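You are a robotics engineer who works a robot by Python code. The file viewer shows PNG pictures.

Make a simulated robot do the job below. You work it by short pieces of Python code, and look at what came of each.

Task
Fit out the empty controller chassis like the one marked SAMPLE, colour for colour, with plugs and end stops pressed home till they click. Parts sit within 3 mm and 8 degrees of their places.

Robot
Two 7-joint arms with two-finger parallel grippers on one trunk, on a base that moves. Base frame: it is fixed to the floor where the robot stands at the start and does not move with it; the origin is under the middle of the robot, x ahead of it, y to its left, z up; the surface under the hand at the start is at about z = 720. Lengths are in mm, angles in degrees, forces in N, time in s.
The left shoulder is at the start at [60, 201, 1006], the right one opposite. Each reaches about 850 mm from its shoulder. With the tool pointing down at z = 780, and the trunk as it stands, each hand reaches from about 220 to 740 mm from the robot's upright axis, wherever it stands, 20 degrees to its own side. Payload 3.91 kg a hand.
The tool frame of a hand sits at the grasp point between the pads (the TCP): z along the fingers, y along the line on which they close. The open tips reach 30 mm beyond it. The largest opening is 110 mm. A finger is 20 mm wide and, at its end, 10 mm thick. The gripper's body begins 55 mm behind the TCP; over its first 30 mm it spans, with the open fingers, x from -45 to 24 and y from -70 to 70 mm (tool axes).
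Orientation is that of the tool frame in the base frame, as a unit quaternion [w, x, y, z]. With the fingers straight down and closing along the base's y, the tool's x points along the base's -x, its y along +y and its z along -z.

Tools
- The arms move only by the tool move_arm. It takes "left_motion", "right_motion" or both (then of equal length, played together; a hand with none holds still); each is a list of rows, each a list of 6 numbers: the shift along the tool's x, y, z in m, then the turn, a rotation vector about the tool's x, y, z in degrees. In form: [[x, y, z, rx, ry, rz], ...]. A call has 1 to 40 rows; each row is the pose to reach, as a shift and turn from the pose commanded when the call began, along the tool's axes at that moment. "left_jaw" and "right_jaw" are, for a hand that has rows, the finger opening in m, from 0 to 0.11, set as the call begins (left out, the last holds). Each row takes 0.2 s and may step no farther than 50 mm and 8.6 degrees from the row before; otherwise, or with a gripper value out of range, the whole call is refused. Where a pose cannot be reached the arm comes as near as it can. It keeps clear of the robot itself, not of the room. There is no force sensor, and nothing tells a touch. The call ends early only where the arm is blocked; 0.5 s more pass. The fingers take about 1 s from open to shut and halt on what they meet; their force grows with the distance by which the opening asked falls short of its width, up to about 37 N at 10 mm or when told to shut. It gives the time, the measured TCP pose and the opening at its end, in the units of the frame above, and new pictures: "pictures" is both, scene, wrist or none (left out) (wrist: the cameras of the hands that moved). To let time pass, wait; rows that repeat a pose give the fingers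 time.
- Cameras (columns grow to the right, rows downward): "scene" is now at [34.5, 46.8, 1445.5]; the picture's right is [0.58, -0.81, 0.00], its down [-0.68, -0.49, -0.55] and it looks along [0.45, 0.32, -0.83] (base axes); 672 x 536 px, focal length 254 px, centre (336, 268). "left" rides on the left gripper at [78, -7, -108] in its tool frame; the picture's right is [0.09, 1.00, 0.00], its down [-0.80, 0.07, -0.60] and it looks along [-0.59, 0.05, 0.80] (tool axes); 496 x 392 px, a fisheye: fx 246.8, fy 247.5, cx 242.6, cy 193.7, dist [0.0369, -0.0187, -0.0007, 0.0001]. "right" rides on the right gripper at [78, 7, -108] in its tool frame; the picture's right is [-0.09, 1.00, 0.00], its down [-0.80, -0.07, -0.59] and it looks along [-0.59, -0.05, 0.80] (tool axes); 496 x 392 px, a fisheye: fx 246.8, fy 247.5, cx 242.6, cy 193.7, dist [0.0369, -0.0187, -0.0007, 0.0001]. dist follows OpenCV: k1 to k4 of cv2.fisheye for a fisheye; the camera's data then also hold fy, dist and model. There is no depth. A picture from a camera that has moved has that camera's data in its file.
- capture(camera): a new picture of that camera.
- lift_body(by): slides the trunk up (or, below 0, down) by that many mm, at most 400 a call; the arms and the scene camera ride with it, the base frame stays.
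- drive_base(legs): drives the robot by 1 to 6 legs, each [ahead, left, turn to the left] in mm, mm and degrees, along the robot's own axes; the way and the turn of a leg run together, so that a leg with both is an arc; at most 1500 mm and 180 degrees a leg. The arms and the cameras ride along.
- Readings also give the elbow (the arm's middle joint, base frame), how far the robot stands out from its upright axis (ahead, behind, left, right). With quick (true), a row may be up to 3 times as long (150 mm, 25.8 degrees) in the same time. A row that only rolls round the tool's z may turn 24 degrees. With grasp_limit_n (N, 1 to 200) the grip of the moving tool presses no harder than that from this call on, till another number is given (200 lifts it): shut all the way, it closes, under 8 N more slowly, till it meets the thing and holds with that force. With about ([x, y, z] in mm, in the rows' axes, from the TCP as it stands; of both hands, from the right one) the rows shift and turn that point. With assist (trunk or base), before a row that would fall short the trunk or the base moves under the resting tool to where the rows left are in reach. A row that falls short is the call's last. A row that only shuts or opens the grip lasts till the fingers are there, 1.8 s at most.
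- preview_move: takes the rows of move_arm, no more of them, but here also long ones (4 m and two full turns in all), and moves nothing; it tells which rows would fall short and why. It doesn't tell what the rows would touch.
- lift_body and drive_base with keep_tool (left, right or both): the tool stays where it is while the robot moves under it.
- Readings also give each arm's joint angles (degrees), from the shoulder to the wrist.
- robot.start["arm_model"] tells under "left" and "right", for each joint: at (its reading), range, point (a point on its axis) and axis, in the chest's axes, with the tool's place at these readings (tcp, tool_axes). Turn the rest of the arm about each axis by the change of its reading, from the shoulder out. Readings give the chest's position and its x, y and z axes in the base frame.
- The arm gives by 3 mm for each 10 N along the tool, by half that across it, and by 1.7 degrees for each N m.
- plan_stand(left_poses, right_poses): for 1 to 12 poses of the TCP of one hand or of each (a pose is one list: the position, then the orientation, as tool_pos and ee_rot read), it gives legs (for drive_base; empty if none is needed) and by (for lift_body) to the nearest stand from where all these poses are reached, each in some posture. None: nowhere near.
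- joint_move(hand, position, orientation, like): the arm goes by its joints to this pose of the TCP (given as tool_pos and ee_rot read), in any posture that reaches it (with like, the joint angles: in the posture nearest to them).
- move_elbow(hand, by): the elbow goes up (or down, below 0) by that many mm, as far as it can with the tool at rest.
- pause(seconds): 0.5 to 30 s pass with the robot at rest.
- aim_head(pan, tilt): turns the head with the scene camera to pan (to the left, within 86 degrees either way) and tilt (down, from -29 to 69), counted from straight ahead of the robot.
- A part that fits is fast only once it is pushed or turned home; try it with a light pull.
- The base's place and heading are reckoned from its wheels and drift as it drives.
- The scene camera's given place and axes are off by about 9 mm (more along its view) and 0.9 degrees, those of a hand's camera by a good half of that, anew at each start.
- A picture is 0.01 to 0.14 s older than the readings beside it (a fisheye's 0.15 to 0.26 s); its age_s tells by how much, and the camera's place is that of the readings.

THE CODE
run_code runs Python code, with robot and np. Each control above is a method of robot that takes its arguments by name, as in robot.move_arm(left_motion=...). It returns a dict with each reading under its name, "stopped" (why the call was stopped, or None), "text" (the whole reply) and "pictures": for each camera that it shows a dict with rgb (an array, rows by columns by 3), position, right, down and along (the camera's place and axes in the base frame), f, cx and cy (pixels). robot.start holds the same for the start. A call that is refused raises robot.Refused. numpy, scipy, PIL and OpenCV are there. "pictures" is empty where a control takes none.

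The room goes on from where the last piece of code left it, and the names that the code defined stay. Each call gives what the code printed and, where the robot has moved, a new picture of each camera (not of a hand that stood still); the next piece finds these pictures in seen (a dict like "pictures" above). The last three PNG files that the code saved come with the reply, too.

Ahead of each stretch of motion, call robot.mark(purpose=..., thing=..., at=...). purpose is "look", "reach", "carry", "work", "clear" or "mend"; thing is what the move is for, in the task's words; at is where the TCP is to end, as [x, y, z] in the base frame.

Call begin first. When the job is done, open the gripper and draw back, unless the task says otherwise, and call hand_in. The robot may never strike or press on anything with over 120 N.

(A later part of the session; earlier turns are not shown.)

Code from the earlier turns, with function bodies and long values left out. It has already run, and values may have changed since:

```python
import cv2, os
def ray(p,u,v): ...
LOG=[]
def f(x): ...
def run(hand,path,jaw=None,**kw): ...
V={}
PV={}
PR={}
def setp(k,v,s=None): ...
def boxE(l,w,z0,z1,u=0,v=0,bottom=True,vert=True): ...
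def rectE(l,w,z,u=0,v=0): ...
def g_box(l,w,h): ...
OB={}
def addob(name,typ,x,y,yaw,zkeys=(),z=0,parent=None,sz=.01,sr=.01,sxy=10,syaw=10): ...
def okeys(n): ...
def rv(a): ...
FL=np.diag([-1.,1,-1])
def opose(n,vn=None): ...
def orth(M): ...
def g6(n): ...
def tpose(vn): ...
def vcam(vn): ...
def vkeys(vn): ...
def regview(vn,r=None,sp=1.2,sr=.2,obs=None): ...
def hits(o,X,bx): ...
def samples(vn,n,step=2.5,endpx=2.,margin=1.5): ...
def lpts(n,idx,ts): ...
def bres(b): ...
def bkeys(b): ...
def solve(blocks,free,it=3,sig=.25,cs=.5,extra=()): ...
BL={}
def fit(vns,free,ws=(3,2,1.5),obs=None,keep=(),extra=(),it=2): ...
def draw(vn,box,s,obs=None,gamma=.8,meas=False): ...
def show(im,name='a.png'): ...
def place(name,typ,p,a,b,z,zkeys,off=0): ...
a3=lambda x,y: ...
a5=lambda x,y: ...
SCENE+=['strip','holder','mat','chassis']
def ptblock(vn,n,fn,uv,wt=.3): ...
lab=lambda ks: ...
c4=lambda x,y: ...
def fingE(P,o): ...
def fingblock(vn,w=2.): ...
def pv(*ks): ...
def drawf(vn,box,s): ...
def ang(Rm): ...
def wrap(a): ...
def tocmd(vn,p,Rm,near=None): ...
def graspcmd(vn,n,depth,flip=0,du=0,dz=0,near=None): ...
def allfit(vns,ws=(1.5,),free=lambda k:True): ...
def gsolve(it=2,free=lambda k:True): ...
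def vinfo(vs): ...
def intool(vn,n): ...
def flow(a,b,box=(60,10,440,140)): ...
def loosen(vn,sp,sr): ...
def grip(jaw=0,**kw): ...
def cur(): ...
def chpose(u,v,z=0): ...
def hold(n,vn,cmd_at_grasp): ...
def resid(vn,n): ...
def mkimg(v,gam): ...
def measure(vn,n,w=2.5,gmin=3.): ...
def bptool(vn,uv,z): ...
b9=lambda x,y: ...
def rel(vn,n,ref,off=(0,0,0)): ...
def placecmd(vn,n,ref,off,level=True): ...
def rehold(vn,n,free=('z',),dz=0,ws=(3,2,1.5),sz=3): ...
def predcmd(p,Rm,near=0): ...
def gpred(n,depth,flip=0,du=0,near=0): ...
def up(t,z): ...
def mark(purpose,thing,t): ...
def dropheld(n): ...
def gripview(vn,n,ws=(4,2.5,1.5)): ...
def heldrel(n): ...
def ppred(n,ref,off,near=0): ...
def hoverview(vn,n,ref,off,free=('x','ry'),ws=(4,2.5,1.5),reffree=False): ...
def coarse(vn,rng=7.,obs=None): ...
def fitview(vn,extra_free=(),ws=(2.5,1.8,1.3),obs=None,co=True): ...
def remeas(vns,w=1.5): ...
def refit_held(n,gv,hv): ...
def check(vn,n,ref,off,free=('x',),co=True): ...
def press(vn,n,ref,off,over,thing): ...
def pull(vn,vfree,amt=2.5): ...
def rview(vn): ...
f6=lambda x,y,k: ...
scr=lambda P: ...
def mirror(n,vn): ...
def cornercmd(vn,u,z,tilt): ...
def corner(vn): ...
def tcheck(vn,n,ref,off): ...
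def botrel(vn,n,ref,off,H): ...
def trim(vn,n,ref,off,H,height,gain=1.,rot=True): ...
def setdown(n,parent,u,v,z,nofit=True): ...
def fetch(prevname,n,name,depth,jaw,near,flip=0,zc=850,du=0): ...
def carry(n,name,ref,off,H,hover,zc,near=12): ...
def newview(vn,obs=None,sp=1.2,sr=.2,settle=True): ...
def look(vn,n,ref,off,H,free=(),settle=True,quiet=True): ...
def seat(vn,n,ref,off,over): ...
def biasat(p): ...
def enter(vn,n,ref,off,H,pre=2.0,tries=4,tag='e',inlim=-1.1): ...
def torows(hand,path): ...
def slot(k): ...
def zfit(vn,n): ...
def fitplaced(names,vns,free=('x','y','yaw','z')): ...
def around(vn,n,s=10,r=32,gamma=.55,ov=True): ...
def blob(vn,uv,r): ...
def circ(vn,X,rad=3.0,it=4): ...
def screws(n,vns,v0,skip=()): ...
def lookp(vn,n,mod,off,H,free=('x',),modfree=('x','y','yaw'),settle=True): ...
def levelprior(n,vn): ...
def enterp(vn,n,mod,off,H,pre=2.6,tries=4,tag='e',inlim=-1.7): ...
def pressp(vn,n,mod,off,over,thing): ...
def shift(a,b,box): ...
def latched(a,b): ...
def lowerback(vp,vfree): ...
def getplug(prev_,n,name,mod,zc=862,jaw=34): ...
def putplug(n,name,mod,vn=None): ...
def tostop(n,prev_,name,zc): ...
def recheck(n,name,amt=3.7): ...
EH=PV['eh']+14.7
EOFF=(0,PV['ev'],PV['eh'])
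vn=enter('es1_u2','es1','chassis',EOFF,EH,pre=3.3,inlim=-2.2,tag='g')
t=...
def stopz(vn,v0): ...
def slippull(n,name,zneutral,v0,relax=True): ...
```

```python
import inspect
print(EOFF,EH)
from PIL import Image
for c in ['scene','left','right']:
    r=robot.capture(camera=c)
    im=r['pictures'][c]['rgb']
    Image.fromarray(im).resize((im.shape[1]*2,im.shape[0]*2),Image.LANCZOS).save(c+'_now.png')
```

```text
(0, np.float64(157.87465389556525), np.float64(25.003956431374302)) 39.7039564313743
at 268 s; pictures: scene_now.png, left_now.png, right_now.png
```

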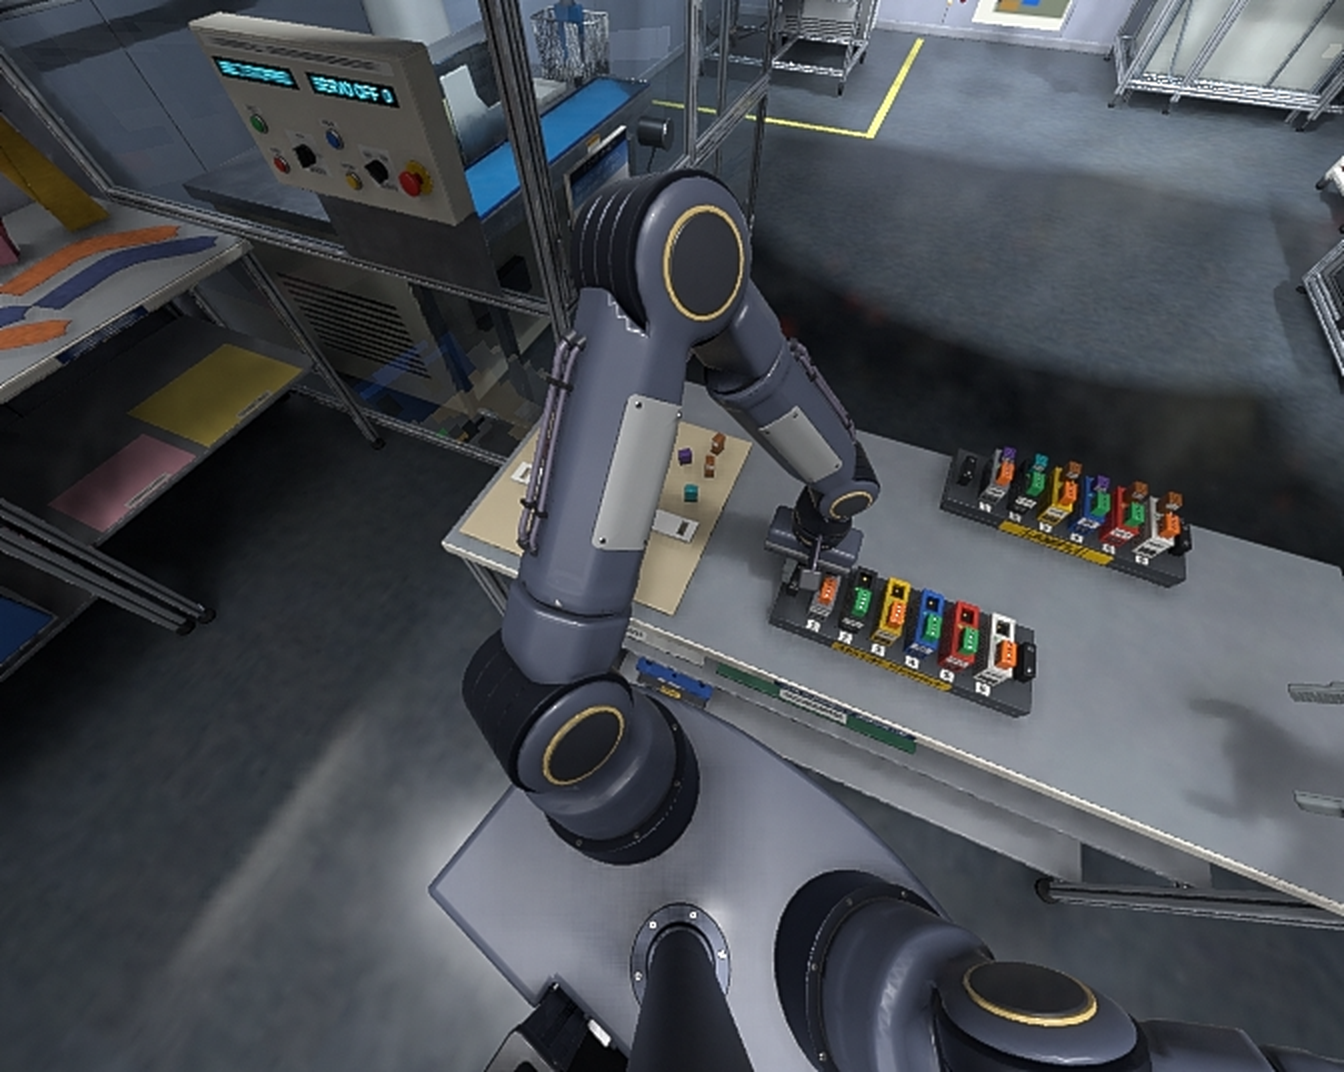

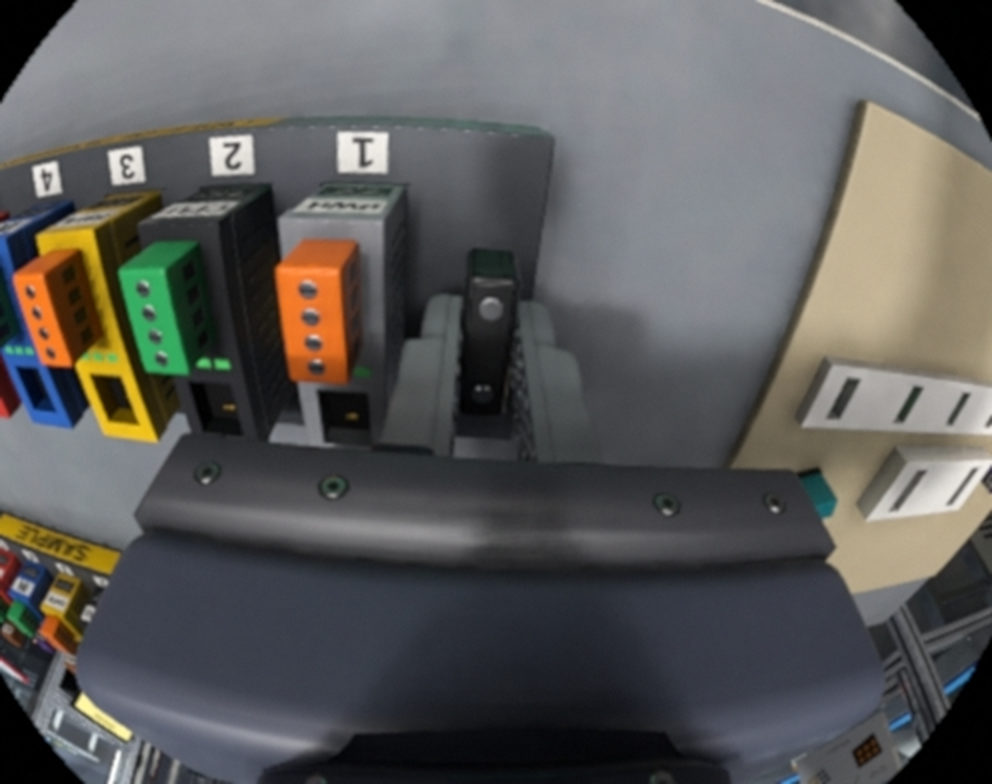

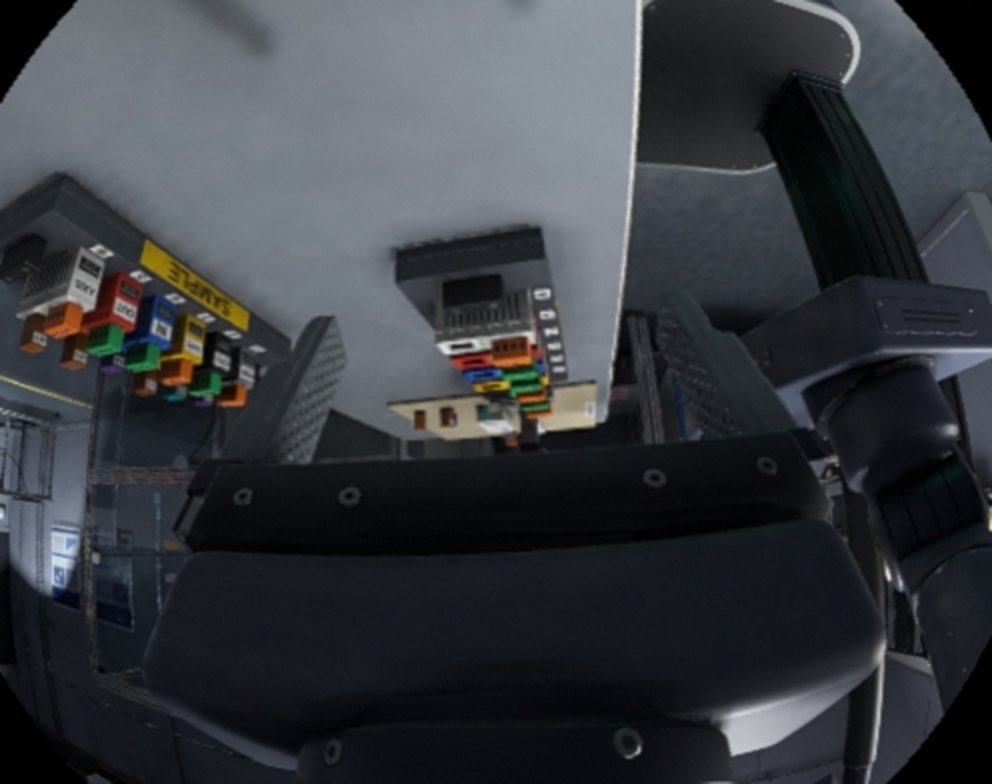

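```python
print([k for k in V if k.startswith('es')])
print({k:round(v,2) for k,v in PV.items() if k.startswith('e') and '.' not in k})
for i,(h,c,r) in enumerate(LOG):
    if h!='left':continue
    if abs(c[2]-795)<35 and (np.hypot(c[0]-436,c[1]-243)<8 or np.hypot(c[0]-507,c[1]+66)<8):
        vs=[k for k in V if V[k].get('r') is r]
        print(i,'t%.1f'%r['clock'],c.round(1),'m-c',(np.array(r['left_tool_pos'])-c[:3]).round(1),'op',r['left_opening'],vs,[ (tpose(k)[0]).round(1) for k in vs if 'v_'+k+'.x' in PV])
```

```text
['es1a', 'es1b', 'es1c', 'es1d', 'es1e', 'es1f', 'es1g', 'es1h', 'es1i', 'es2a', 'es2b', 'es2c', 'es2d', 'es2e', 'es2f', 'es2g', 'es2h', 'es2i', 'es2j', 'es2k', 'es2l', 'es1_r', 'es1_r1', 'es1_r2', 'es1_u', 'es1_f0', 'es1_v', 'es1_w', 'es1_u2', 'es1_g0', 'es1_v2']
{'el': np.float64(24.11), 'ew': np.float64(7.54), 'eh': np.float64(25.0), 'ev': np.float64(157.87)}
6 t15.4 [438.1 247.2 820.2  12.9   0.5  -0. ] m-c [-2.7 -4.2  0.2] op 14.7 [] []
7 t15.9 [438.1 247.2 820.2  12.9   0.5  -0. ] m-c [-2.5 -4.1  0.4] op 14.7 ['es1d'] [array([436.2, 243.9, 821.4])]
8 t17.0 [438.  245.2 799.1  12.5   0.2   0. ] m-c [-0.6 -2.8  2.2] op 14.7 [] []
9 t17.5 [438.  245.2 799.1  12.5   0.2   0. ] m-c [-0.7 -2.8  2.2] op 14.7 ['es1e'] [array([437.2, 242.9, 801. ])]
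10 t18.7 [436.9 244.3 785.3  12.5   0.2   0. ] m-c [ 0.  -3.   7.6] op 14.7 [] []
11 t19.2 [436.9 244.3 785.3  12.5   0.2   0. ] m-c [ 0.  -3.   7.6] op 14.7 ['es1f'] [array([436.6, 242.1, 792.7])]
12 t20.0 [436.9 244.3 794.6  12.5   0.2   0. ] m-c [-1.2 -2.8  0.5] op 14.7 [] []
13 t20.5 [436.9 244.3 794.6  12.5   0.2   0. ] m-c [-1.2 -2.7  0.6] op 14.7 ['es1g'] [array([436.4, 242.8, 795.6])]
14 t22.5 [436.9 244.1 779.5  12.5   0.2   0. ] m-c [-0.8 -3.   8.8] op 14.7 [] []
15 t23.0 [436.9 244.1 779.5  12.5   0.2   0. ] m-c [-0.8 -3.   8.8] op 14.7 ['es1h'] [array([437.2, 242.2, 787.4])]
16 t23.6 [436.9 244.1 789.3  12.5   0.2   0. ] m-c [-0.8 -3.  -1. ] op 14.7 [] []
17 t24.1 [436.9 244.1 789.3  12.5   0.2   0. ] m-c [-0.8 -3.  -1. ] op 14.7 ['es1i'] [array([437.1, 242.2, 787.4])]
18 t24.8 [436.9 244.1 789.3  12.5   0.2   0. ] m-c [-2.3 -1.2  0.9] op 35.8 [] []
22 t34.5 [505.1 -60.8 812.6  12.9   0.3   0.2] m-c [-3.2 -2.8  4. ] op 14.7 [] []
23 t35.0 [505.1 -60.8 812.6  12.9   0.3   0.2] m-c [-3.1 -2.7  4.1] op 14.7 ['es2b'] [array([502.5, -61.6, 816. ])]
24 t36.1 [506.7 -65.5 797.2  12.8   0.7   0.1] m-c [-4.  -1.5  2.3] op 14.7 [] []
25 t36.6 [506.7 -65.5 797.2  12.8   0.7   0.1] m-c [-3.9 -1.4  2.2] op 14.7 ['es2c'] [array([504.6, -66.5, 799.9])]
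26 t38.1 [506.4 -65.4 779.4  12.8   0.7   0.1] m-c [-2.8 -1.3 13. ] op 14.7 [] []
27 t38.6 [506.4 -65.4 779.4  12.8   0.7   0.1] m-c [-2.8 -1.3 13. ] op 14.7 ['es2d'] [array([504.3, -66.3, 794. ])]
28 t39.3 [506.4 -65.4 794.5  12.8   0.7   0.1] m-c [-2.8 -1.3 -2.1] op 14.7 [] []
29 t39.8 [506.4 -65.4 794.5  12.8   0.7   0.1] m-c [-2.8 -1.3 -2.1] op 14.7 ['es2e'] [array([504.4, -66.3, 794. ])]
30 t40.4 [506.4 -65.4 797.5  12.8   0.7   0.1] m-c [-2.  -0.6  1.3] op 14.7 [] []
31 t40.9 [506.4 -65.4 797.5  12.8   0.7   0.1] m-c [-2.  -0.6  1.3] op 14.7 ['es2f'] [array([504.6, -66.4, 799.8])]
32 t43.2 [506.4 -65.4 779.   12.8   0.7   0.1] m-c [-7.2 -3.1 17.6] op 14.8 [] []
33 t43.7 [506.4 -65.4 779.   12.8   0.7   0.1] m-c [-6.9 -3.  17.6] op 14.7 ['es2g'] [array([499.6, -68. , 796.3])]
34 t44.4 [506.4 -65.4 796.3  12.8   0.7   0.1] m-c [-0.9 -2.2  2.9] op 14.7 [] []
35 t44.9 [506.4 -65.4 796.3  12.8   0.7   0.1] m-c [-0.7 -2.1  3. ] op 14.7 ['es2h'] [array([506. , -65.8, 799.2])]
36 t46.1 [506.9 -65.1 799.8  12.9  -9.9   0.4] m-c [-2.4 -2.4  1.7] op 14.7 [] []
37 t46.6 [506.9 -65.1 799.8  12.9  -9.9   0.4] m-c [-2.5 -2.4  1.8] op 14.7 ['es2i'] [array([506.1, -65.7, 801.2])]
38 t47.8 [512.2 -63.9 793.4  12.9 -16.9   0.2] m-c [-2.7 -1.9  1.1] op 14.7 [] []
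39 t48.3 [512.2 -63.9 793.4  12.9 -16.9   0.2] m-c [-2.7 -1.9  1.1] op 14.7 ['es2j'] [array([511.1, -64.9, 794.7])]
40 t49.5 [512.5 -63.7 774.7  12.9 -16.9   0.2] m-c [-1.5 -1.6 12.9] op 14.7 [] []
41 t50.0 [512.5 -63.7 774.7  12.9 -16.9   0.2] m-c [-1.5 -1.6 12.9] op 14.8 ['es2k'] [array([512. , -64.5, 787.7])]
42 t50.7 [512.5 -63.7 789.2  12.9 -16.9   0.2] m-c [-1.5 -1.6 -1.5] op 14.8 [] []
43 t51.2 [512.5 -63.7 789.2  12.9 -16.9   0.2] m-c [-1.5 -1.6 -1.5] op 14.8 ['es2l'] [array([511.9, -64.5, 787.9])]
44 t52.1 [512.5 -63.7 789.2  12.9 -16.9   0.2] m-c [ 0.2 -0.7  1.8] op 47.8 [] []
204 t247.2 [437.9 244.2 793.   13.    0.1   0.1] m-c [-3.7 -0.4  0.8] op 23.7 [] []
205 t247.7 [437.9 244.2 793.   13.    0.1   0.1] m-c [-3.6 -0.7  0.9] op 23.7 ['es1_r'] [array([435.2, 244.1, 793.6])]
206 t248.5 [438.3 242.4 793.   13.    0.1   0.1] m-c [-3.3 -1.4  1.9] op 14.8 [] []
207 t249.3 [438.3 242.4 781.5  13.    0.1   0.1] m-c [-2.6 -2.1 11.6] op 14.8 [] []
208 t249.8 [438.3 242.4 781.5  13.    0.1   0.1] m-c [-2.6 -2.1 11.6] op 14.8 ['es1_r1'] [array([435.6, 241.5, 793. ])]
209 t250.9 [438.3 242.4 796.7  13.    0.1   0.1] m-c [-2.7 -2.2  1.3] op 14.8 [] []
210 t251.4 [438.3 242.4 796.7  13.    0.1   0.1] m-c [-2.7 -2.3  1.3] op 14.8 ['es1_r2'] [array([436.2, 241. , 798.4])]
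211 t252.3 [438.3 242.4 810.2  13.    0.1   0.1] m-c [-2.  -1.7  2.2] op 14.8 [] []
212 t252.8 [438.3 242.4 810.2  13.    0.1   0.1] m-c [-2.1 -1.5  2. ] op 14.8 ['es1_u'] [array([437.2, 241. , 811.9])]
213 t253.6 [436.7 243.2 802.5  13.    0.1   0.1] m-c [-2.6 -2.5  2.4] op 14.8 [] []
214 t254.1 [436.7 243.2 802.5  13.    0.1   0.1] m-c [-2.8 -2.4  2.4] op 14.8 ['es1_f0'] [array([435.8, 241.3, 804.3])]
215 t255.5 [436.5 243.5 779.1  13.    0.1   0.1] m-c [-2.2 -2.3 14.5] op 14.8 [] []
216 t256.0 [436.5 243.5 779.1  13.    0.1   0.1] m-c [-2.2 -2.3 14.5] op 14.8 ['es1_v'] [array([435.5, 241.4, 793. ])]
217 t256.7 [436.5 243.5 790.6  13.    0.1   0.1] m-c [-2.1 -2.2  3. ] op 14.8 [] []
218 t258.0 [436.5 243.5 799.1  13.    0.1   0.1] m-c [-0.8 -1.2  2.3] op 15.6 [] []
219 t258.5 [436.5 243.5 799.1  13.    0.1   0.1] m-c [-0.7 -1.2  2.3] op 15.6 [] []
220 t259.7 [436.5 243.5 810.1  13.    0.1   0.1] m-c [ 0.4 -1.6  2.5] op 15.0 [] []
221 t260.2 [436.5 243.5 810.1  13.    0.1   0.1] m-c [ 0.5 -1.7  2.4] op 15.0 ['es1_u2'] [array([436.1, 242.5, 811.8])]
222 t261.0 [436.4 243.  803.7  13.    0.1   0.1] m-c [-0.3 -1.7  2.2] op 14.9 [] []
223 t261.5 [436.4 243.  803.7  13.    0.1   0.1] m-c [-0.2 -1.7  2.2] op 14.9 ['es1_g0'] [array([436.2, 241.5, 805.4])]
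224 t262.9 [436.2 243.1 779.5  13.    0.1   0.1] m-c [-1.6 -2.2 14.7] op 14.9 [] []
225 t263.4 [436.2 243.1 779.5  13.    0.1   0.1] m-c [-1.6 -2.2 14.7] op 14.9 ['es1_v2'] [array([435.5, 241.5, 793.9])]
226 t264.1 [436.2 243.1 791.5  13.    0.1   0.1] m-c [-1.6 -2.1  2.7] op 14.9 [] []
227 t265.1 [436.2 243.1 791.5  13.    0.1   0.1] m-c [-1.7 -1.9  2.7] op 15.8 [] []
228 t267.4 [436.2 243.1 799.5  13.    0.1   0.1] m-c [-1.9 -1.5  0.9] op 15.7 [] []
229 t267.9 [436.2 243.1 799.5  13.    0.1   0.1] m-c [-1.8 -1.5  1. ] op 15.7 ['es1_w'] [array([434.8, 241.8, 800.7])]
at 268 s; pictures: none, as the robot has not moved
```

```python
t=cur();g=up(t,792.2)
mark('mend','left end stop',g)
run('left',np.array([t,t-[0,0,2,0,0,0],t-[0,0,5,0,0,0],g]),21,grasp_limit_n=200)
newview('es1_x',sp=3);print(fitview('es1_x'));BL.pop('es1_x');vinfo(['es1_x']);print(intool('es1_x','es1_p'),'screws',stopz('es1_x',PV['ev']))
for k in ['es1_r','es1_r1','es1_v','es1_v2']: print(k,stopz(k,PV['ev']))
a=draw('es1_x',(190,95,300,225),5,gamma=.6);b=draw('es1_r',(190,95,300,225),5,gamma=.6)
show(np.hstack([a,b]))
```

```text
left cmd [436.2 243.1 792.2] [13.   0.1  0.1] meas-cmd [-1.8 -0.7  1.6] [-0.03  0.36 -0.34] open 20.7 q [-11, 44, 3, 111, -38, 36, 59] chest z 1005.9 t 269.5 
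(0.3040843682860797, 597)
es1_x d [ 0.59  0.51 -1.11  0.07  0.03  0.07] est-cmd [-0.7 -0.3  1.2] [-0.22 -0.39  0.08] read-cmd [-1.9 -0.8  1.7] cam-cmd [-0.8 -0.8  2.9]
(array([  1.17,  -0.92, -14.76]), array([-0.17, -0.25,  0.2 ])) screws [array([-15.1 , 157.36,  26.44]), array([ 14.9 , 157.32,  26.99])]
es1_r [array([-15.1 , 157.94,  26.66]), array([ 14.9 , 157.88,  26.66])]
es1_r1 [array([-15.1 , 157.66,  25.6 ]), array([ 14.9 , 157.87,  26.  ])]
es1_v [array([-15.1 , 157.45,  25.49]), array([ 14.9 , 157.63,  26.03])]
es1_v2 [array([-15.1 , 157.59,  25.29]), array([ 14.9 , 157.79,  25.74])]
at 270 s; pictures: scene, left, a.png
```

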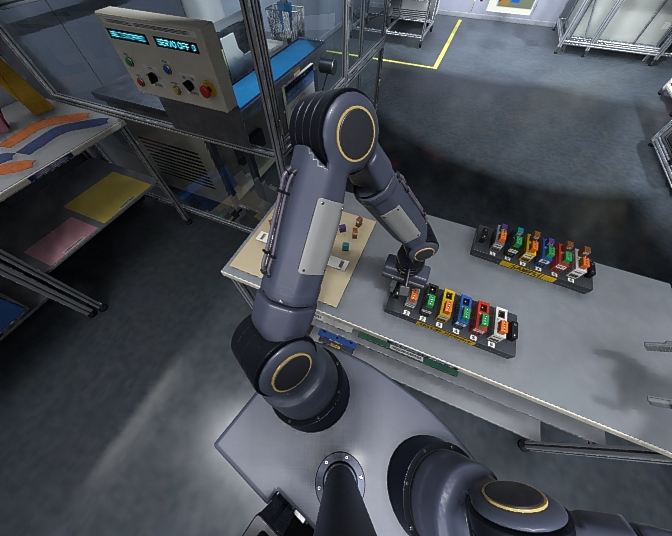

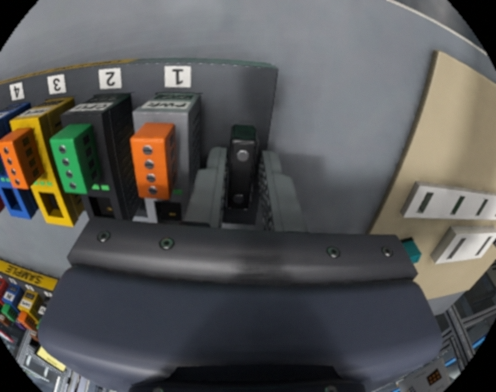

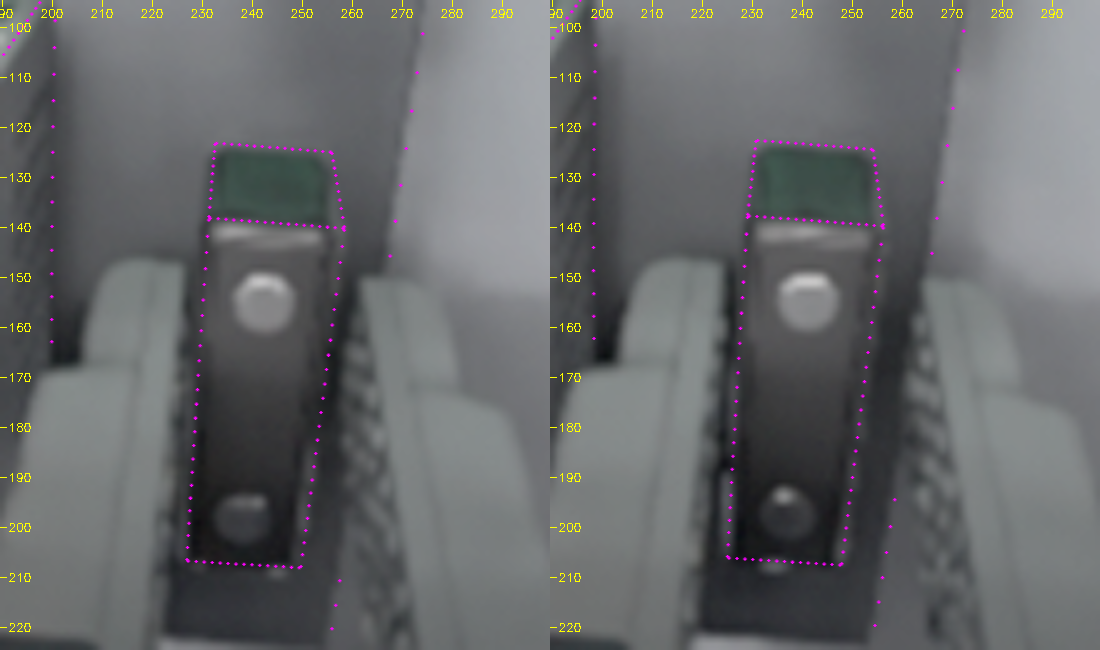

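```python
print(list(OB.keys()))
print([(k,[o for o in V[k].get('obs',[]) if 'samp' in o.lower() or o.startswith('s')]) for k in V if any('samp' in o.lower() or o.startswith('s_') for o in V[k].get('obs',[]))])
print({k:round(float(v),2) for k,v in PV.items() if '.' not in k})
print(list(V.keys()))
for i,(h,c,r) in enumerate(LOG):
    if h!='left' or i<130 or i>203:continue
    vs=[k for k in V if V[k].get('r') is r]
    if vs or True: print(i,'t%.1f'%r['clock'],c[:3].round(1),'m-c',(np.array(r['left_tool_pos'])-c[:3]).round(1),'op',r['left_opening'],vs)
```

```text
['g1', 'g2', 'g3', 'o1', 'o2', 'o3', 'es1', 'es2', 'yellow', 'black', 'grey', 'blue', 'red', 'white', 'teal', 'br1', 'br2', 'pu2', 'br3', 'pu1', 'strip', 'holder', 'mat', 'chassis', 'fing_L0', 'fing_L1', 'fing_es1a', 'fing_R0', 'fing_R1', 'fing_es1b', 'es1_h', 'fing_es1d', 'es1_p', 'es2_h', 'fing_es2a', 'fing_es2b', 'fing_es1e', 'fing_es1g', 'tmp', 'es2_p', 'white_h', 'fing_w_a', 'white_p', 'red_h', 'red_p', 'blue_h', 'blue_p', 'yellow_h', 'yellow_p', 'black_h', 'black_p', 'grey_h', 'grey_p', 'o1_h', 'o1_p', 'g3_h', 'g3_p', 'g2_h', 'g2_p', 'o2_h', 'o2_p', 'g1_h', 'g1_p', 'o3_h', 'o3_p']
[]
{'ml': 41.74, 'mw': 13.81, 'mH': 57.6, 'pl': 15.67, 'pw': 7.68, 'ph': 19.39, 'el': 24.11, 'ew': 7.54, 'eh': 25.0, 'sl': 10.82, 'sw': 7.89, 'bH': 34.74, 'tH': 29.09, 'fH': 24.89, 'pu': -21.11, 'ql': 13.41, 'qw': 5.43, 'su': 22.84, 'rl': 11.4, 'rw': 8.38, 'zm': 729.84, 'stl': 19.79, 'stw': 169.64, 'stH': 8.86, 'hl': 27.8, 'hw': 64.81, 'hH': 16.51, 'matl': 188.58, 'matw': 193.69, 'cl': 61.95, 'cw': 175.08, 'cH': 30.58, 'pitch': 45.97, 'kl': 42.46, 'kw': 14.57, 'ku': -0.46, 'ev': 157.87, 'jl': 20.57, 'jw': 6.6, 'ju': -0.3, 'lu': -52.89, 'll': 6.64, 'lw': 8.06, 'zt': 722.84, 'fx': 9.97, 'fz': 30.12, 'fo': 0.87}
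['es1a', 'R_park', 'S3', 'L0', 'L1', 'R0', 'R1', 'es1b', 'es1c', 'es1d', 'es1e', 'es1f', 'es1g', 'es1h', 'es1i', 'es2a', 'es2b', 'es2c', 'es2d', 'es2e', 'es2f', 'es2g', 'es2h', 'Rb', 'es2i', 'es2j', 'es2k', 'es2l', 'w_a', 'w_b', 'w_c', 'w_d', 'w_e', 'w_f', 'w_g', 'r_a', 'r_b', 'r_b2', 'r_c', 'red_e0', 'red_e1', 'r_s', 'b_a', 'b_b', 'blue_e0', 'b_s', 'y_a', 'y_b', 'yellow_e0', 'yellow_e1', 'yellow_e2', 'y_s', 'k_a', 'k_b', 'black_e0', 'black_e1', 'k_s', 'g_a', 'g_b', 'grey_e0', 'grey_e1', 'g_s', 'o1_a', 'o1_b', 'o1_e0', 'o1_p1', 'o1_q', 'g3_a', 'g3_b', 'g3_e0', 'g3_p1', 'g3_q', 'g3_q2', 'g2_a', 'g2_b', 'g2_e0', 'g2_p1', 'g2_q', 'o2_a', 'o2_b', 'o2_e0', 'o2_p1', 'o2_q', 'g1_a', 'g1_b', 'g1_e0', 'g1_p1', 'g1_q', 'o3_a', 'o3_b', 'o3_e0', 'o3_p1', 'o3_q', 'es1_r', 'es1_r1', 'es1_r2', 'es1_u', 'es1_f0', 'es1_v', 'es1_w', 'es1_u2', 'es1_g0', 'es1_v2', 'es1_x']
130 t164.5 [476.9 -28.6 834.1] m-c [-1.4  0.4  1.8] op 15.0 ['o1_e0']
131 t165.8 [477.  -28.6 817.2] m-c [-2.  -0.9 12.7] op 15.0 []
132 t166.3 [477.  -28.6 817.2] m-c [-2.  -1.  12.7] op 15.0 ['o1_p1']
133 t167.0 [477.  -28.6 830.8] m-c [-1.6 -3.   1.7] op 15.0 []
134 t167.5 [477.  -28.6 830.8] m-c [-1.7 -2.9  2.1] op 15.0 ['o1_q']
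135 t167.9 [477.  -28.6 827.2] m-c [-0.9 -1.9  2.5] op 15.0 []
136 t168.6 [477.  -28.6 827.2] m-c [-0.3 -1.9  2.4] op 33.8 []
137 t173.2 [404.7 559.6 774.1] m-c [-3.  -3.1  3.1] op 33.8 []
138 t173.9 [404.7 559.6 774.1] m-c [-3.4 -3.   3.5] op 14.6 ['g3_a']
139 t173.9 [404.7 559.6 774.1] m-c [-3.4 -3.   3.5] op 14.6 ['g3_a']
140 t178.3 [465.8  16.1 843.5] m-c [-2.2 -0.2  3.3] op 14.6 []
141 t178.8 [465.8  16.1 843.5] m-c [-2.3 -0.1  3.2] op 14.6 ['g3_b']
142 t179.5 [465.6  14.7 834. ] m-c [-1.6 -0.1  3. ] op 14.6 []
143 t180.0 [465.6  14.7 834. ] m-c [-1.5 -0.   3.3] op 14.6 ['g3_e0']
144 t181.1 [465.4  14.9 817.7] m-c [-1.4 -1.4 14.3] op 14.6 []
145 t181.6 [465.4  14.9 817.7] m-c [-1.4 -1.6 14.3] op 14.6 ['g3_p1']
146 t182.3 [465.4  14.9 831.4] m-c [-1.3 -1.2  1. ] op 14.6 []
147 t182.8 [465.4  14.9 831.4] m-c [-1.9 -2.3  1. ] op 14.6 ['g3_q']
148 t183.3 [465.4  14.9 833.4] m-c [-2.7 -0.6  0.2] op 14.6 []
149 t183.8 [465.4  14.9 833.4] m-c [-2.7 -0.7  0.2] op 14.6 ['g3_q2']
150 t184.3 [465.4  14.9 827.6] m-c [-2.8 -0.5  4.5] op 14.6 []
151 t185.3 [465.4  14.9 827.6] m-c [-1.9 -0.7  1.8] op 33.6 []
152 t189.3 [418.5 501.5 773.6] m-c [-3.3 -1.3  2.5] op 33.6 []
153 t190.1 [418.5 501.5 773.6] m-c [-3.3 -2.3  3. ] op 14.8 ['g2_a']
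154 t190.1 [418.5 501.5 773.6] m-c [-3.3 -2.3  3. ] op 14.8 ['g2_a']
155 t193.3 [456.4  60.7 842. ] m-c [-2.  -2.6  3.1] op 14.8 []
156 t193.8 [456.4  60.7 842. ] m-c [-1.9 -2.6  3.3] op 14.8 ['g2_b']
157 t194.7 [456.8  62.8 832.4] m-c [-2.3 -1.5  0.9] op 14.8 []
158 t195.2 [456.8  62.8 832.4] m-c [-2.3 -1.5  0.8] op 14.8 ['g2_e0']
159 t196.1 [455.9  62.4 817.4] m-c [-0.7 -2.9 13.9] op 14.8 []
160 t196.6 [455.9  62.4 817.4] m-c [-0.6 -3.1 13.9] op 14.8 ['g2_p1']
161 t197.4 [455.9  62.4 832.3] m-c [-0.7 -2.2  1.1] op 14.8 []
162 t197.9 [455.9  62.4 832.3] m-c [-0.8 -2.2  1.1] op 14.8 ['g2_q']
163 t198.5 [455.9  62.4 827.1] m-c [-1.3 -2.3  3.5] op 14.8 []
164 t200.0 [455.9  62.4 827.1] m-c [-2.  -3.6  2.5] op 34.0 []
165 t204.7 [378.6 676.  773.7] m-c [-2.3  0.8  2.6] op 34.0 []
166 t205.5 [378.6 676.  773.7] m-c [-1.9 -0.5  2.2] op 15.0 ['o2_a']
167 t205.5 [378.6 676.  773.7] m-c [-1.9 -0.5  2.2] op 15.0 ['o2_a']
168 t210.0 [447.5 106.2 842.1] m-c [-3.6 -2.7  2.3] op 15.0 []
169 t210.5 [447.5 106.2 842.1] m-c [-3.5 -2.7  2.2] op 15.0 ['o2_b']
170 t211.3 [448.3 107.2 833.8] m-c [-3.7 -3.1  2.5] op 15.0 []
171 t211.8 [448.3 107.2 833.8] m-c [-3.4 -3.1  2.5] op 15.0 ['o2_e0']
172 t212.7 [448.3 107.2 817.7] m-c [-3.  -0.9 12.6] op 15.0 []
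173 t213.2 [448.3 107.2 817.7] m-c [-3.  -1.  12.6] op 15.0 ['o2_p1']
174 t214.0 [448.3 107.2 832.7] m-c [-2.2 -1.7  2.2] op 15.0 []
175 t214.5 [448.3 107.2 832.7] m-c [-2.2 -1.7  2.4] op 15.0 ['o2_q']
176 t215.0 [448.3 107.2 827.5] m-c [-2.6 -2.4  3.3] op 15.0 []
177 t215.8 [448.3 107.2 827.5] m-c [-0.9 -0.4  1.1] op 34.0 []
178 t218.7 [431.8 442.7 773.9] m-c [-1.9 -0.6  3.9] op 34.0 []
179 t220.4 [431.8 442.7 773.9] m-c [-1.5 -3.3  4.2] op 14.9 ['g1_a']
180 t220.4 [431.8 442.7 773.9] m-c [-1.5 -3.3  4.2] op 14.9 ['g1_a']
181 t223.6 [437.9 151.7 843.6] m-c [-3.1 -2.2  1.4] op 14.9 []
182 t224.1 [437.9 151.7 843.6] m-c [-3.1 -2.   1.4] op 14.9 ['g1_b']
183 t225.0 [438.  151.8 835.3] m-c [-1.9 -0.8  0.5] op 14.9 []
184 t225.5 [438.  151.8 835.3] m-c [-2.  -0.7  0.8] op 14.9 ['g1_e0']
185 t226.4 [438.5 151.4 819.5] m-c [-1.5 -1.1 13.3] op 14.9 []
186 t226.9 [438.5 151.4 819.5] m-c [-1.3 -1.2 13.3] op 14.9 ['g1_p1']
187 t227.8 [438.5 151.4 835.2] m-c [-1.7 -0.6  0.4] op 14.9 []
188 t228.3 [438.5 151.4 835.2] m-c [-2.7  0.1  1.6] op 14.9 ['g1_q']
189 t228.8 [438.5 151.4 830. ] m-c [-2.4  0.9  2.9] op 14.9 []
190 t229.6 [438.5 151.4 830. ] m-c [-3.8  0.1  2.5] op 33.5 []
191 t234.1 [365.9 734.1 773.4] m-c [-2.7 -3.   1.7] op 33.5 []
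192 t235.2 [365.9 734.1 773.4] m-c [-2.8 -1.6  2.9] op 14.7 ['o3_a']
193 t235.2 [365.9 734.1 773.4] m-c [-2.8 -1.6  2.9] op 14.7 ['o3_a']
194 t239.4 [427.1 196.3 842. ] m-c [-1.3 -0.6  1.3] op 14.7 []
195 t239.9 [427.1 196.3 842. ] m-c [-1.3 -0.5  1.3] op 14.7 ['o3_b']
196 t240.7 [425.9 194.8 833.4] m-c [-1.3 -1.2  2.9] op 14.7 []
197 t241.2 [425.9 194.8 833.4] m-c [-1.4 -0.8  2.6] op 14.7 ['o3_e0']
198 t242.2 [425.8 195.1 817.1] m-c [-2.9 -1.3 13.5] op 14.7 []
199 t242.7 [425.8 195.1 817.1] m-c [-2.9 -1.4 13.5] op 14.7 ['o3_p1']
200 t243.5 [425.8 195.1 832.6] m-c [-2.4 -1.6  3.2] op 14.7 []
201 t244.0 [425.8 195.1 832.6] m-c [-2.4 -1.5  3.4] op 14.7 ['o3_q']
202 t244.5 [425.8 195.1 827.4] m-c [-2.  -0.7  2.8] op 14.7 []
203 t245.3 [425.8 195.1 827.4] m-c [-2.9 -0.1  1.4] op 23.7 []
at 270 s; pictures: none, as the robot has not moved
```

```python
ims=[cv2.resize(V[k]['rgb'],None,fx=1.5,fy=1.5,interpolation=cv2.INTER_CUBIC) for k in ['R0','R1','L0','L1']]
show(np.vstack([np.hstack(ims[:2]),np.hstack(ims[2:])]),'a.png')
ims=[cv2.resize(V[k]['rgb'],None,fx=1.5,fy=1.5,interpolation=cv2.INTER_CUBIC) for k in ['es1a','es1d','es2b','es1_u']]
show(np.vstack([np.hstack(ims[:2]),np.hstack(ims[2:])]),'b.png')
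```

```text
at 270 s; pictures: a.png, b.png
```

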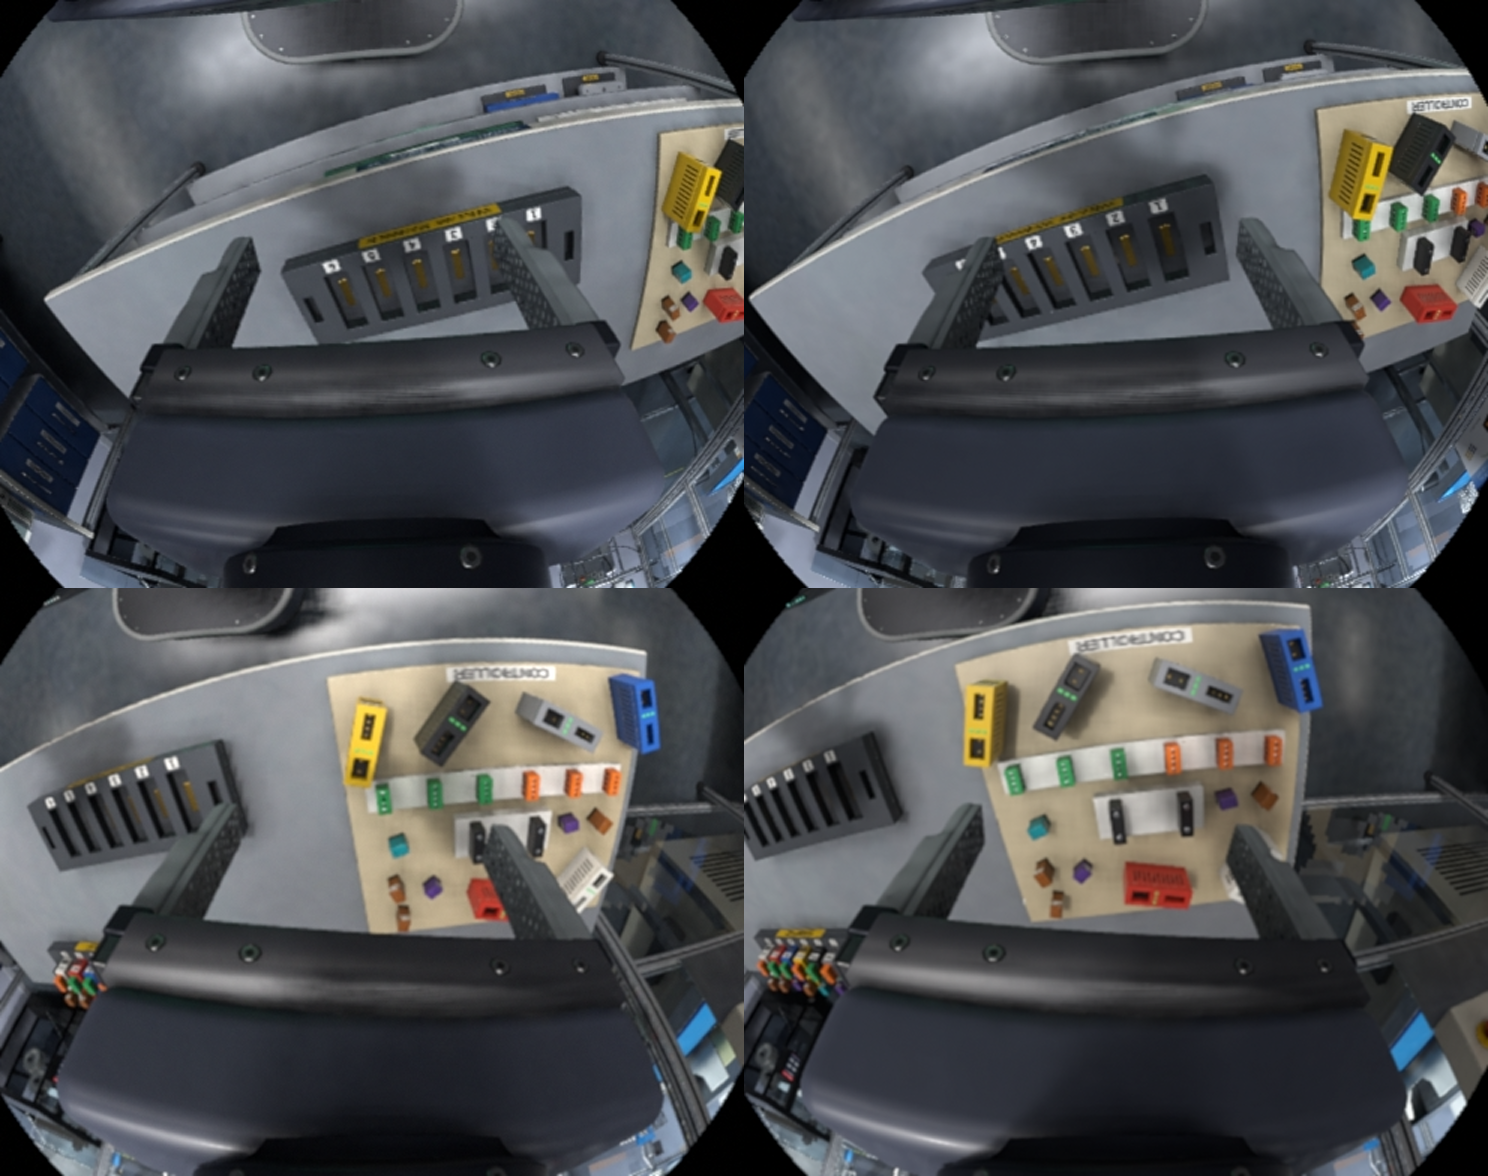

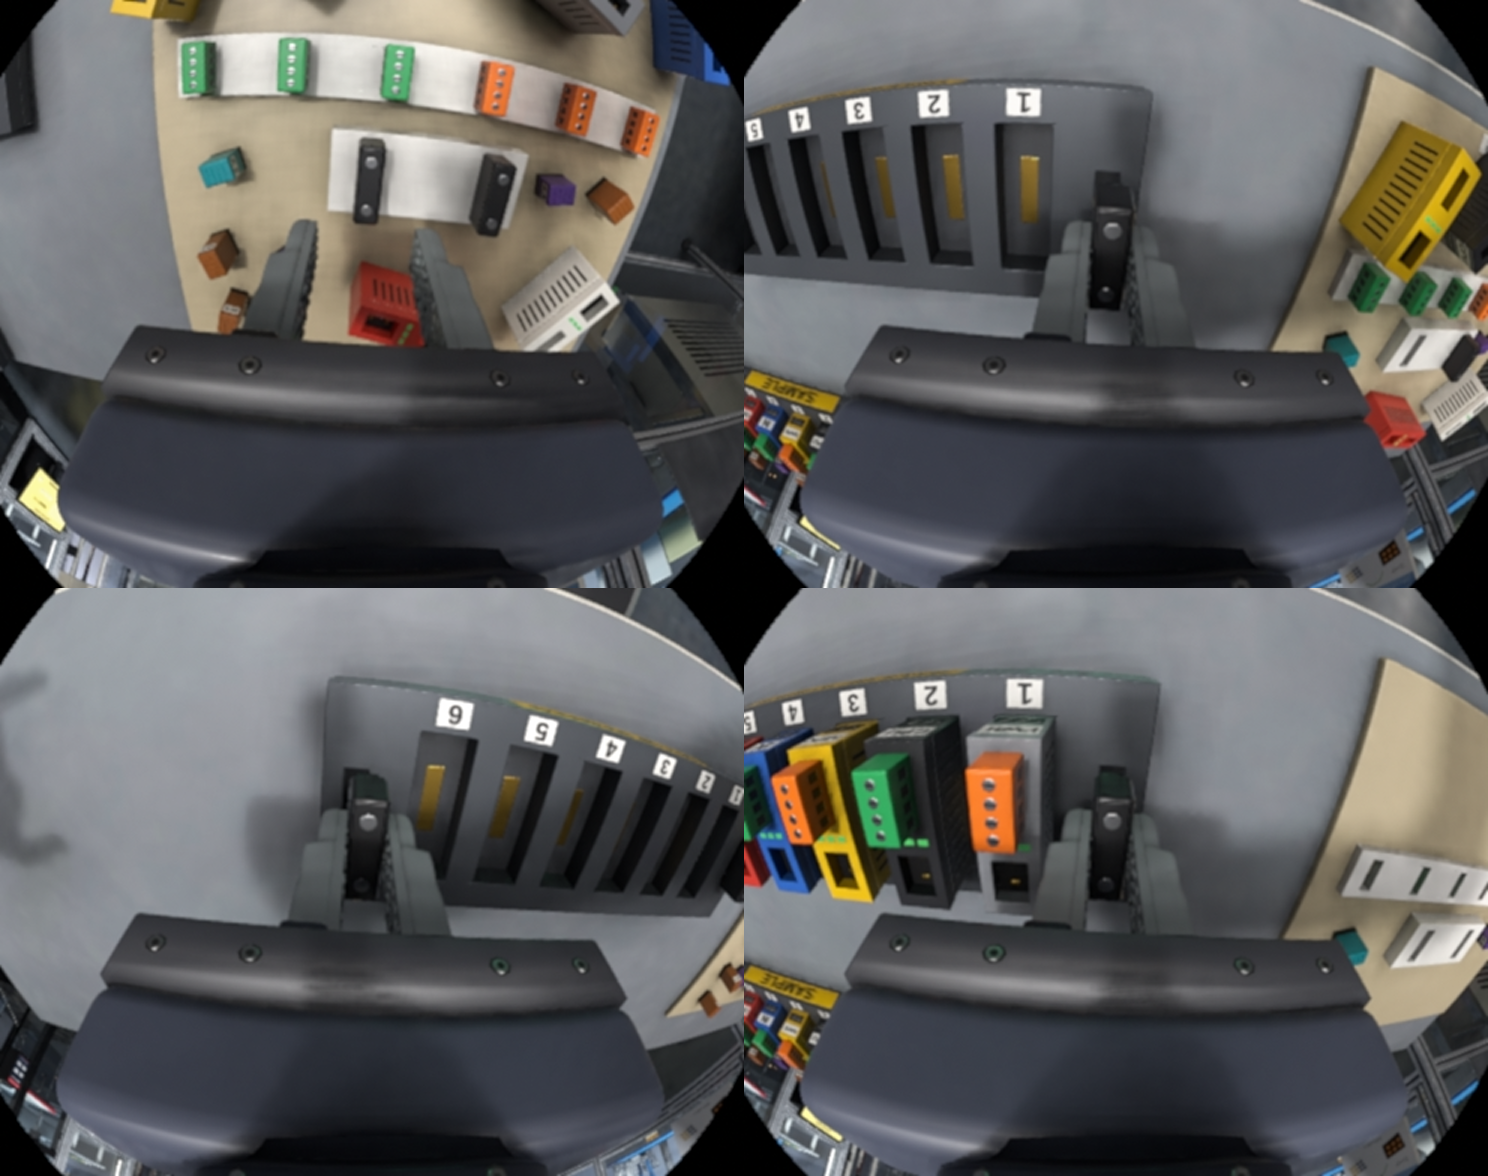

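```python
q,a=intool('es1_x','es1_p');t=cur();R2=opose('chassis')[1];t[:3]+=R2@np.array([0,.8*q[1],0])
mark('mend','left end stop',t+[0,0,8,0,0,0])
run('left',np.array([t]),0,grasp_limit_n=1.5)
r=robot.pause(seconds=.6);print(r['left_opening'])
run('left',np.array([t+[0,0,2,0,0,0],t+[0,0,5,0,0,0],t+[0,0,8,0,0,0]]))
newview('es1_y',sp=3);print(fitview('es1_y'));BL.pop('es1_y');vinfo(['es1_y']);print(intool('es1_y','es1_p'))
a=draw('es1_x',(190,95,300,225),5,gamma=.6);b=draw('es1_y',(190,95,300,225),5,gamma=.6)
show(np.hstack([a,b]))
```

```text
left cmd [436.3 242.4 792.2] [13.   0.1  0.1] meas-cmd [-0.6  0.2  3.1] [-0.45 -0.03 -0.22] open 15.5 q [-10, 43, 3, 111, -38, 36, 59] chest z 1005.9 t 272.4 
15.6
left cmd [436.3 242.4 800.2] [13.   0.1  0.1] meas-cmd [-1.6 -1.2  1. ] [-0.04  0.36  0.24] open 15.6 q [-11, 43, 3, 111, -37, 38, 59] chest z 1005.9 t 273.9 
(0.2975719645584846, 629)
es1_y d [ 0.21 -0.22 -0.18  0.11 -0.04 -0.03] est-cmd [-0.8 -0.7  0.7] [ 0.23 -0.36  0.16] read-cmd [-1.5 -1.2  0.9] cam-cmd [-0.6  0.1  0.9]
(array([  1.39,   0.17, -22.32]), array([-0.25, -0.21, -0.25]))
at 274 s; pictures: scene, left, a.png
```

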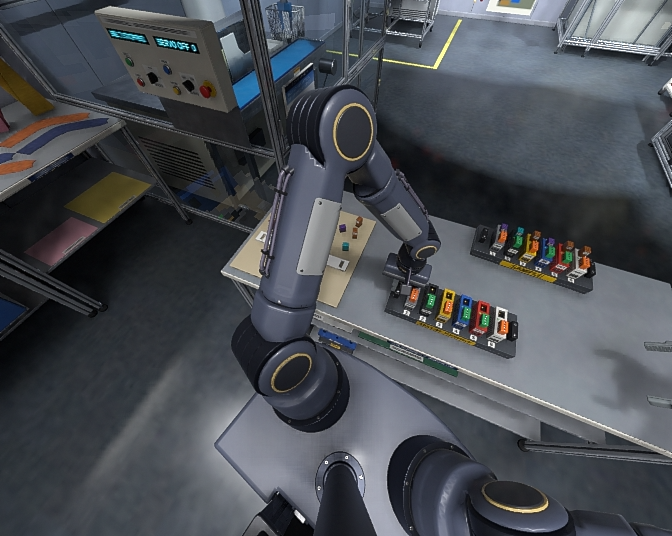

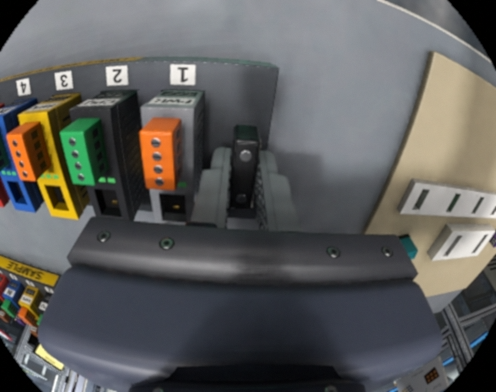

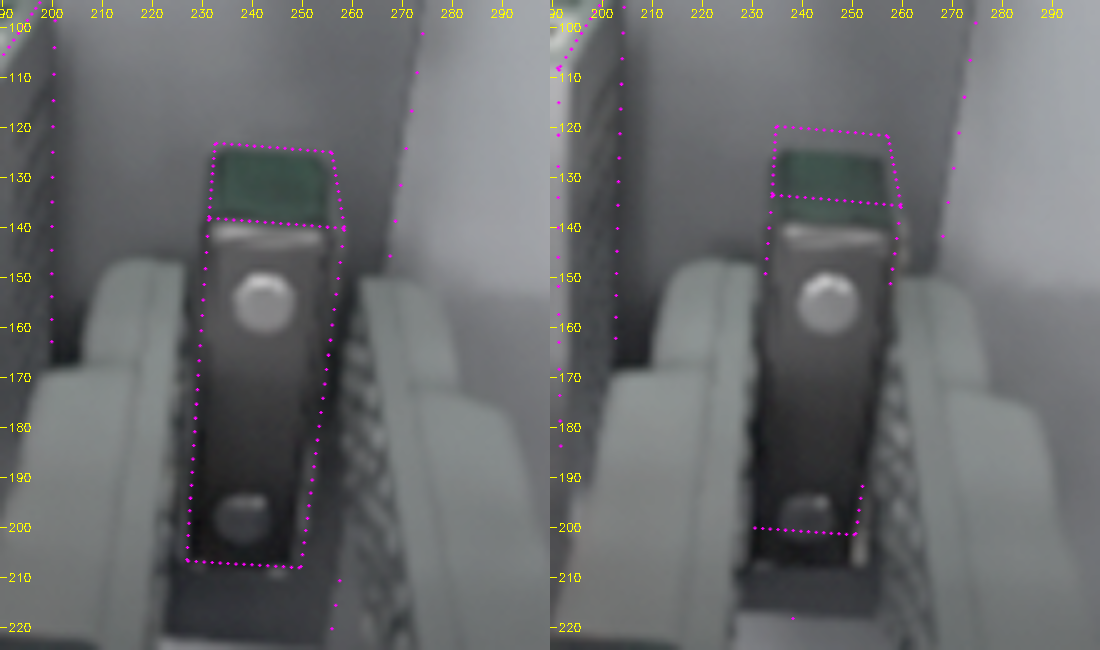

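```python
pv('es1_h')
SCENE.remove('es1_p');SCENE.append('es1_h');V['es1_y']['obs']=list(SCENE)
for k,v,s in(('x',1.3,.3),('z',-14.9,.3)): PV['es1_h.'+k]=v;PR['es1_h.'+k]=(v,s)
OB['es1_h']['nofit']=False
fit(['es1_y'],lambda k:k in['es1_h.x','es1_h.z'],ws=(2,1.4),obs=['es1_h']);BL.pop('es1_y');pv('es1_h')
print(botrel('es1_y','es1','chassis',EOFF,EH))
t=cur();t[:2]=[436.3,243.0]
mark('mend','left end stop',up(t,792))
run('left',np.array([up(cur(),802),up(cur(),809),up(t,822),up(t,838),up(t,846),up(t,838),up(t,824),up(t,814),up(t,810)]),0,grasp_limit_n=200)
look('es1_u3','es1','chassis',EOFF,EH,free=('x',))
show(draw('es1_u3',(190,95,300,225),5,gamma=.6))
```

```text
es1_h.x=1.49(0.09) es1_h.y=-0.10(0.09) es1_h.z=-15.60(0.31)
es1_h.x=1.72(0.13) es1_h.y=-0.10(0.09) es1_h.z=-14.78(0.27)
(array([ 0.06,  0.04, -6.96]), array([0.25, 0.16, 0.41]))
left cmd [436.3 243.  810. ] [13.   0.1  0.1] meas-cmd [-1.6 -2.3  3. ] [-0.04  0.36  0.24] open 14.9 q [-11, 41, 4, 111, -36, 39, 58] chest z 1005.9 t 276.7 
es1_h.x=1.86(0.11) es1_h.y=-0.10(0.09) es1_h.z=-14.78(0.27)
es1_u3 fit 0.31 675 held res 0.71 45 est-cmd [-0.7 -1.9  2.3] BOTTOM [ 0.11 -0.38  4.35] [0.36 0.21 0.42]
!! poor fit
at 277 s; pictures: scene, left, a.png
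```

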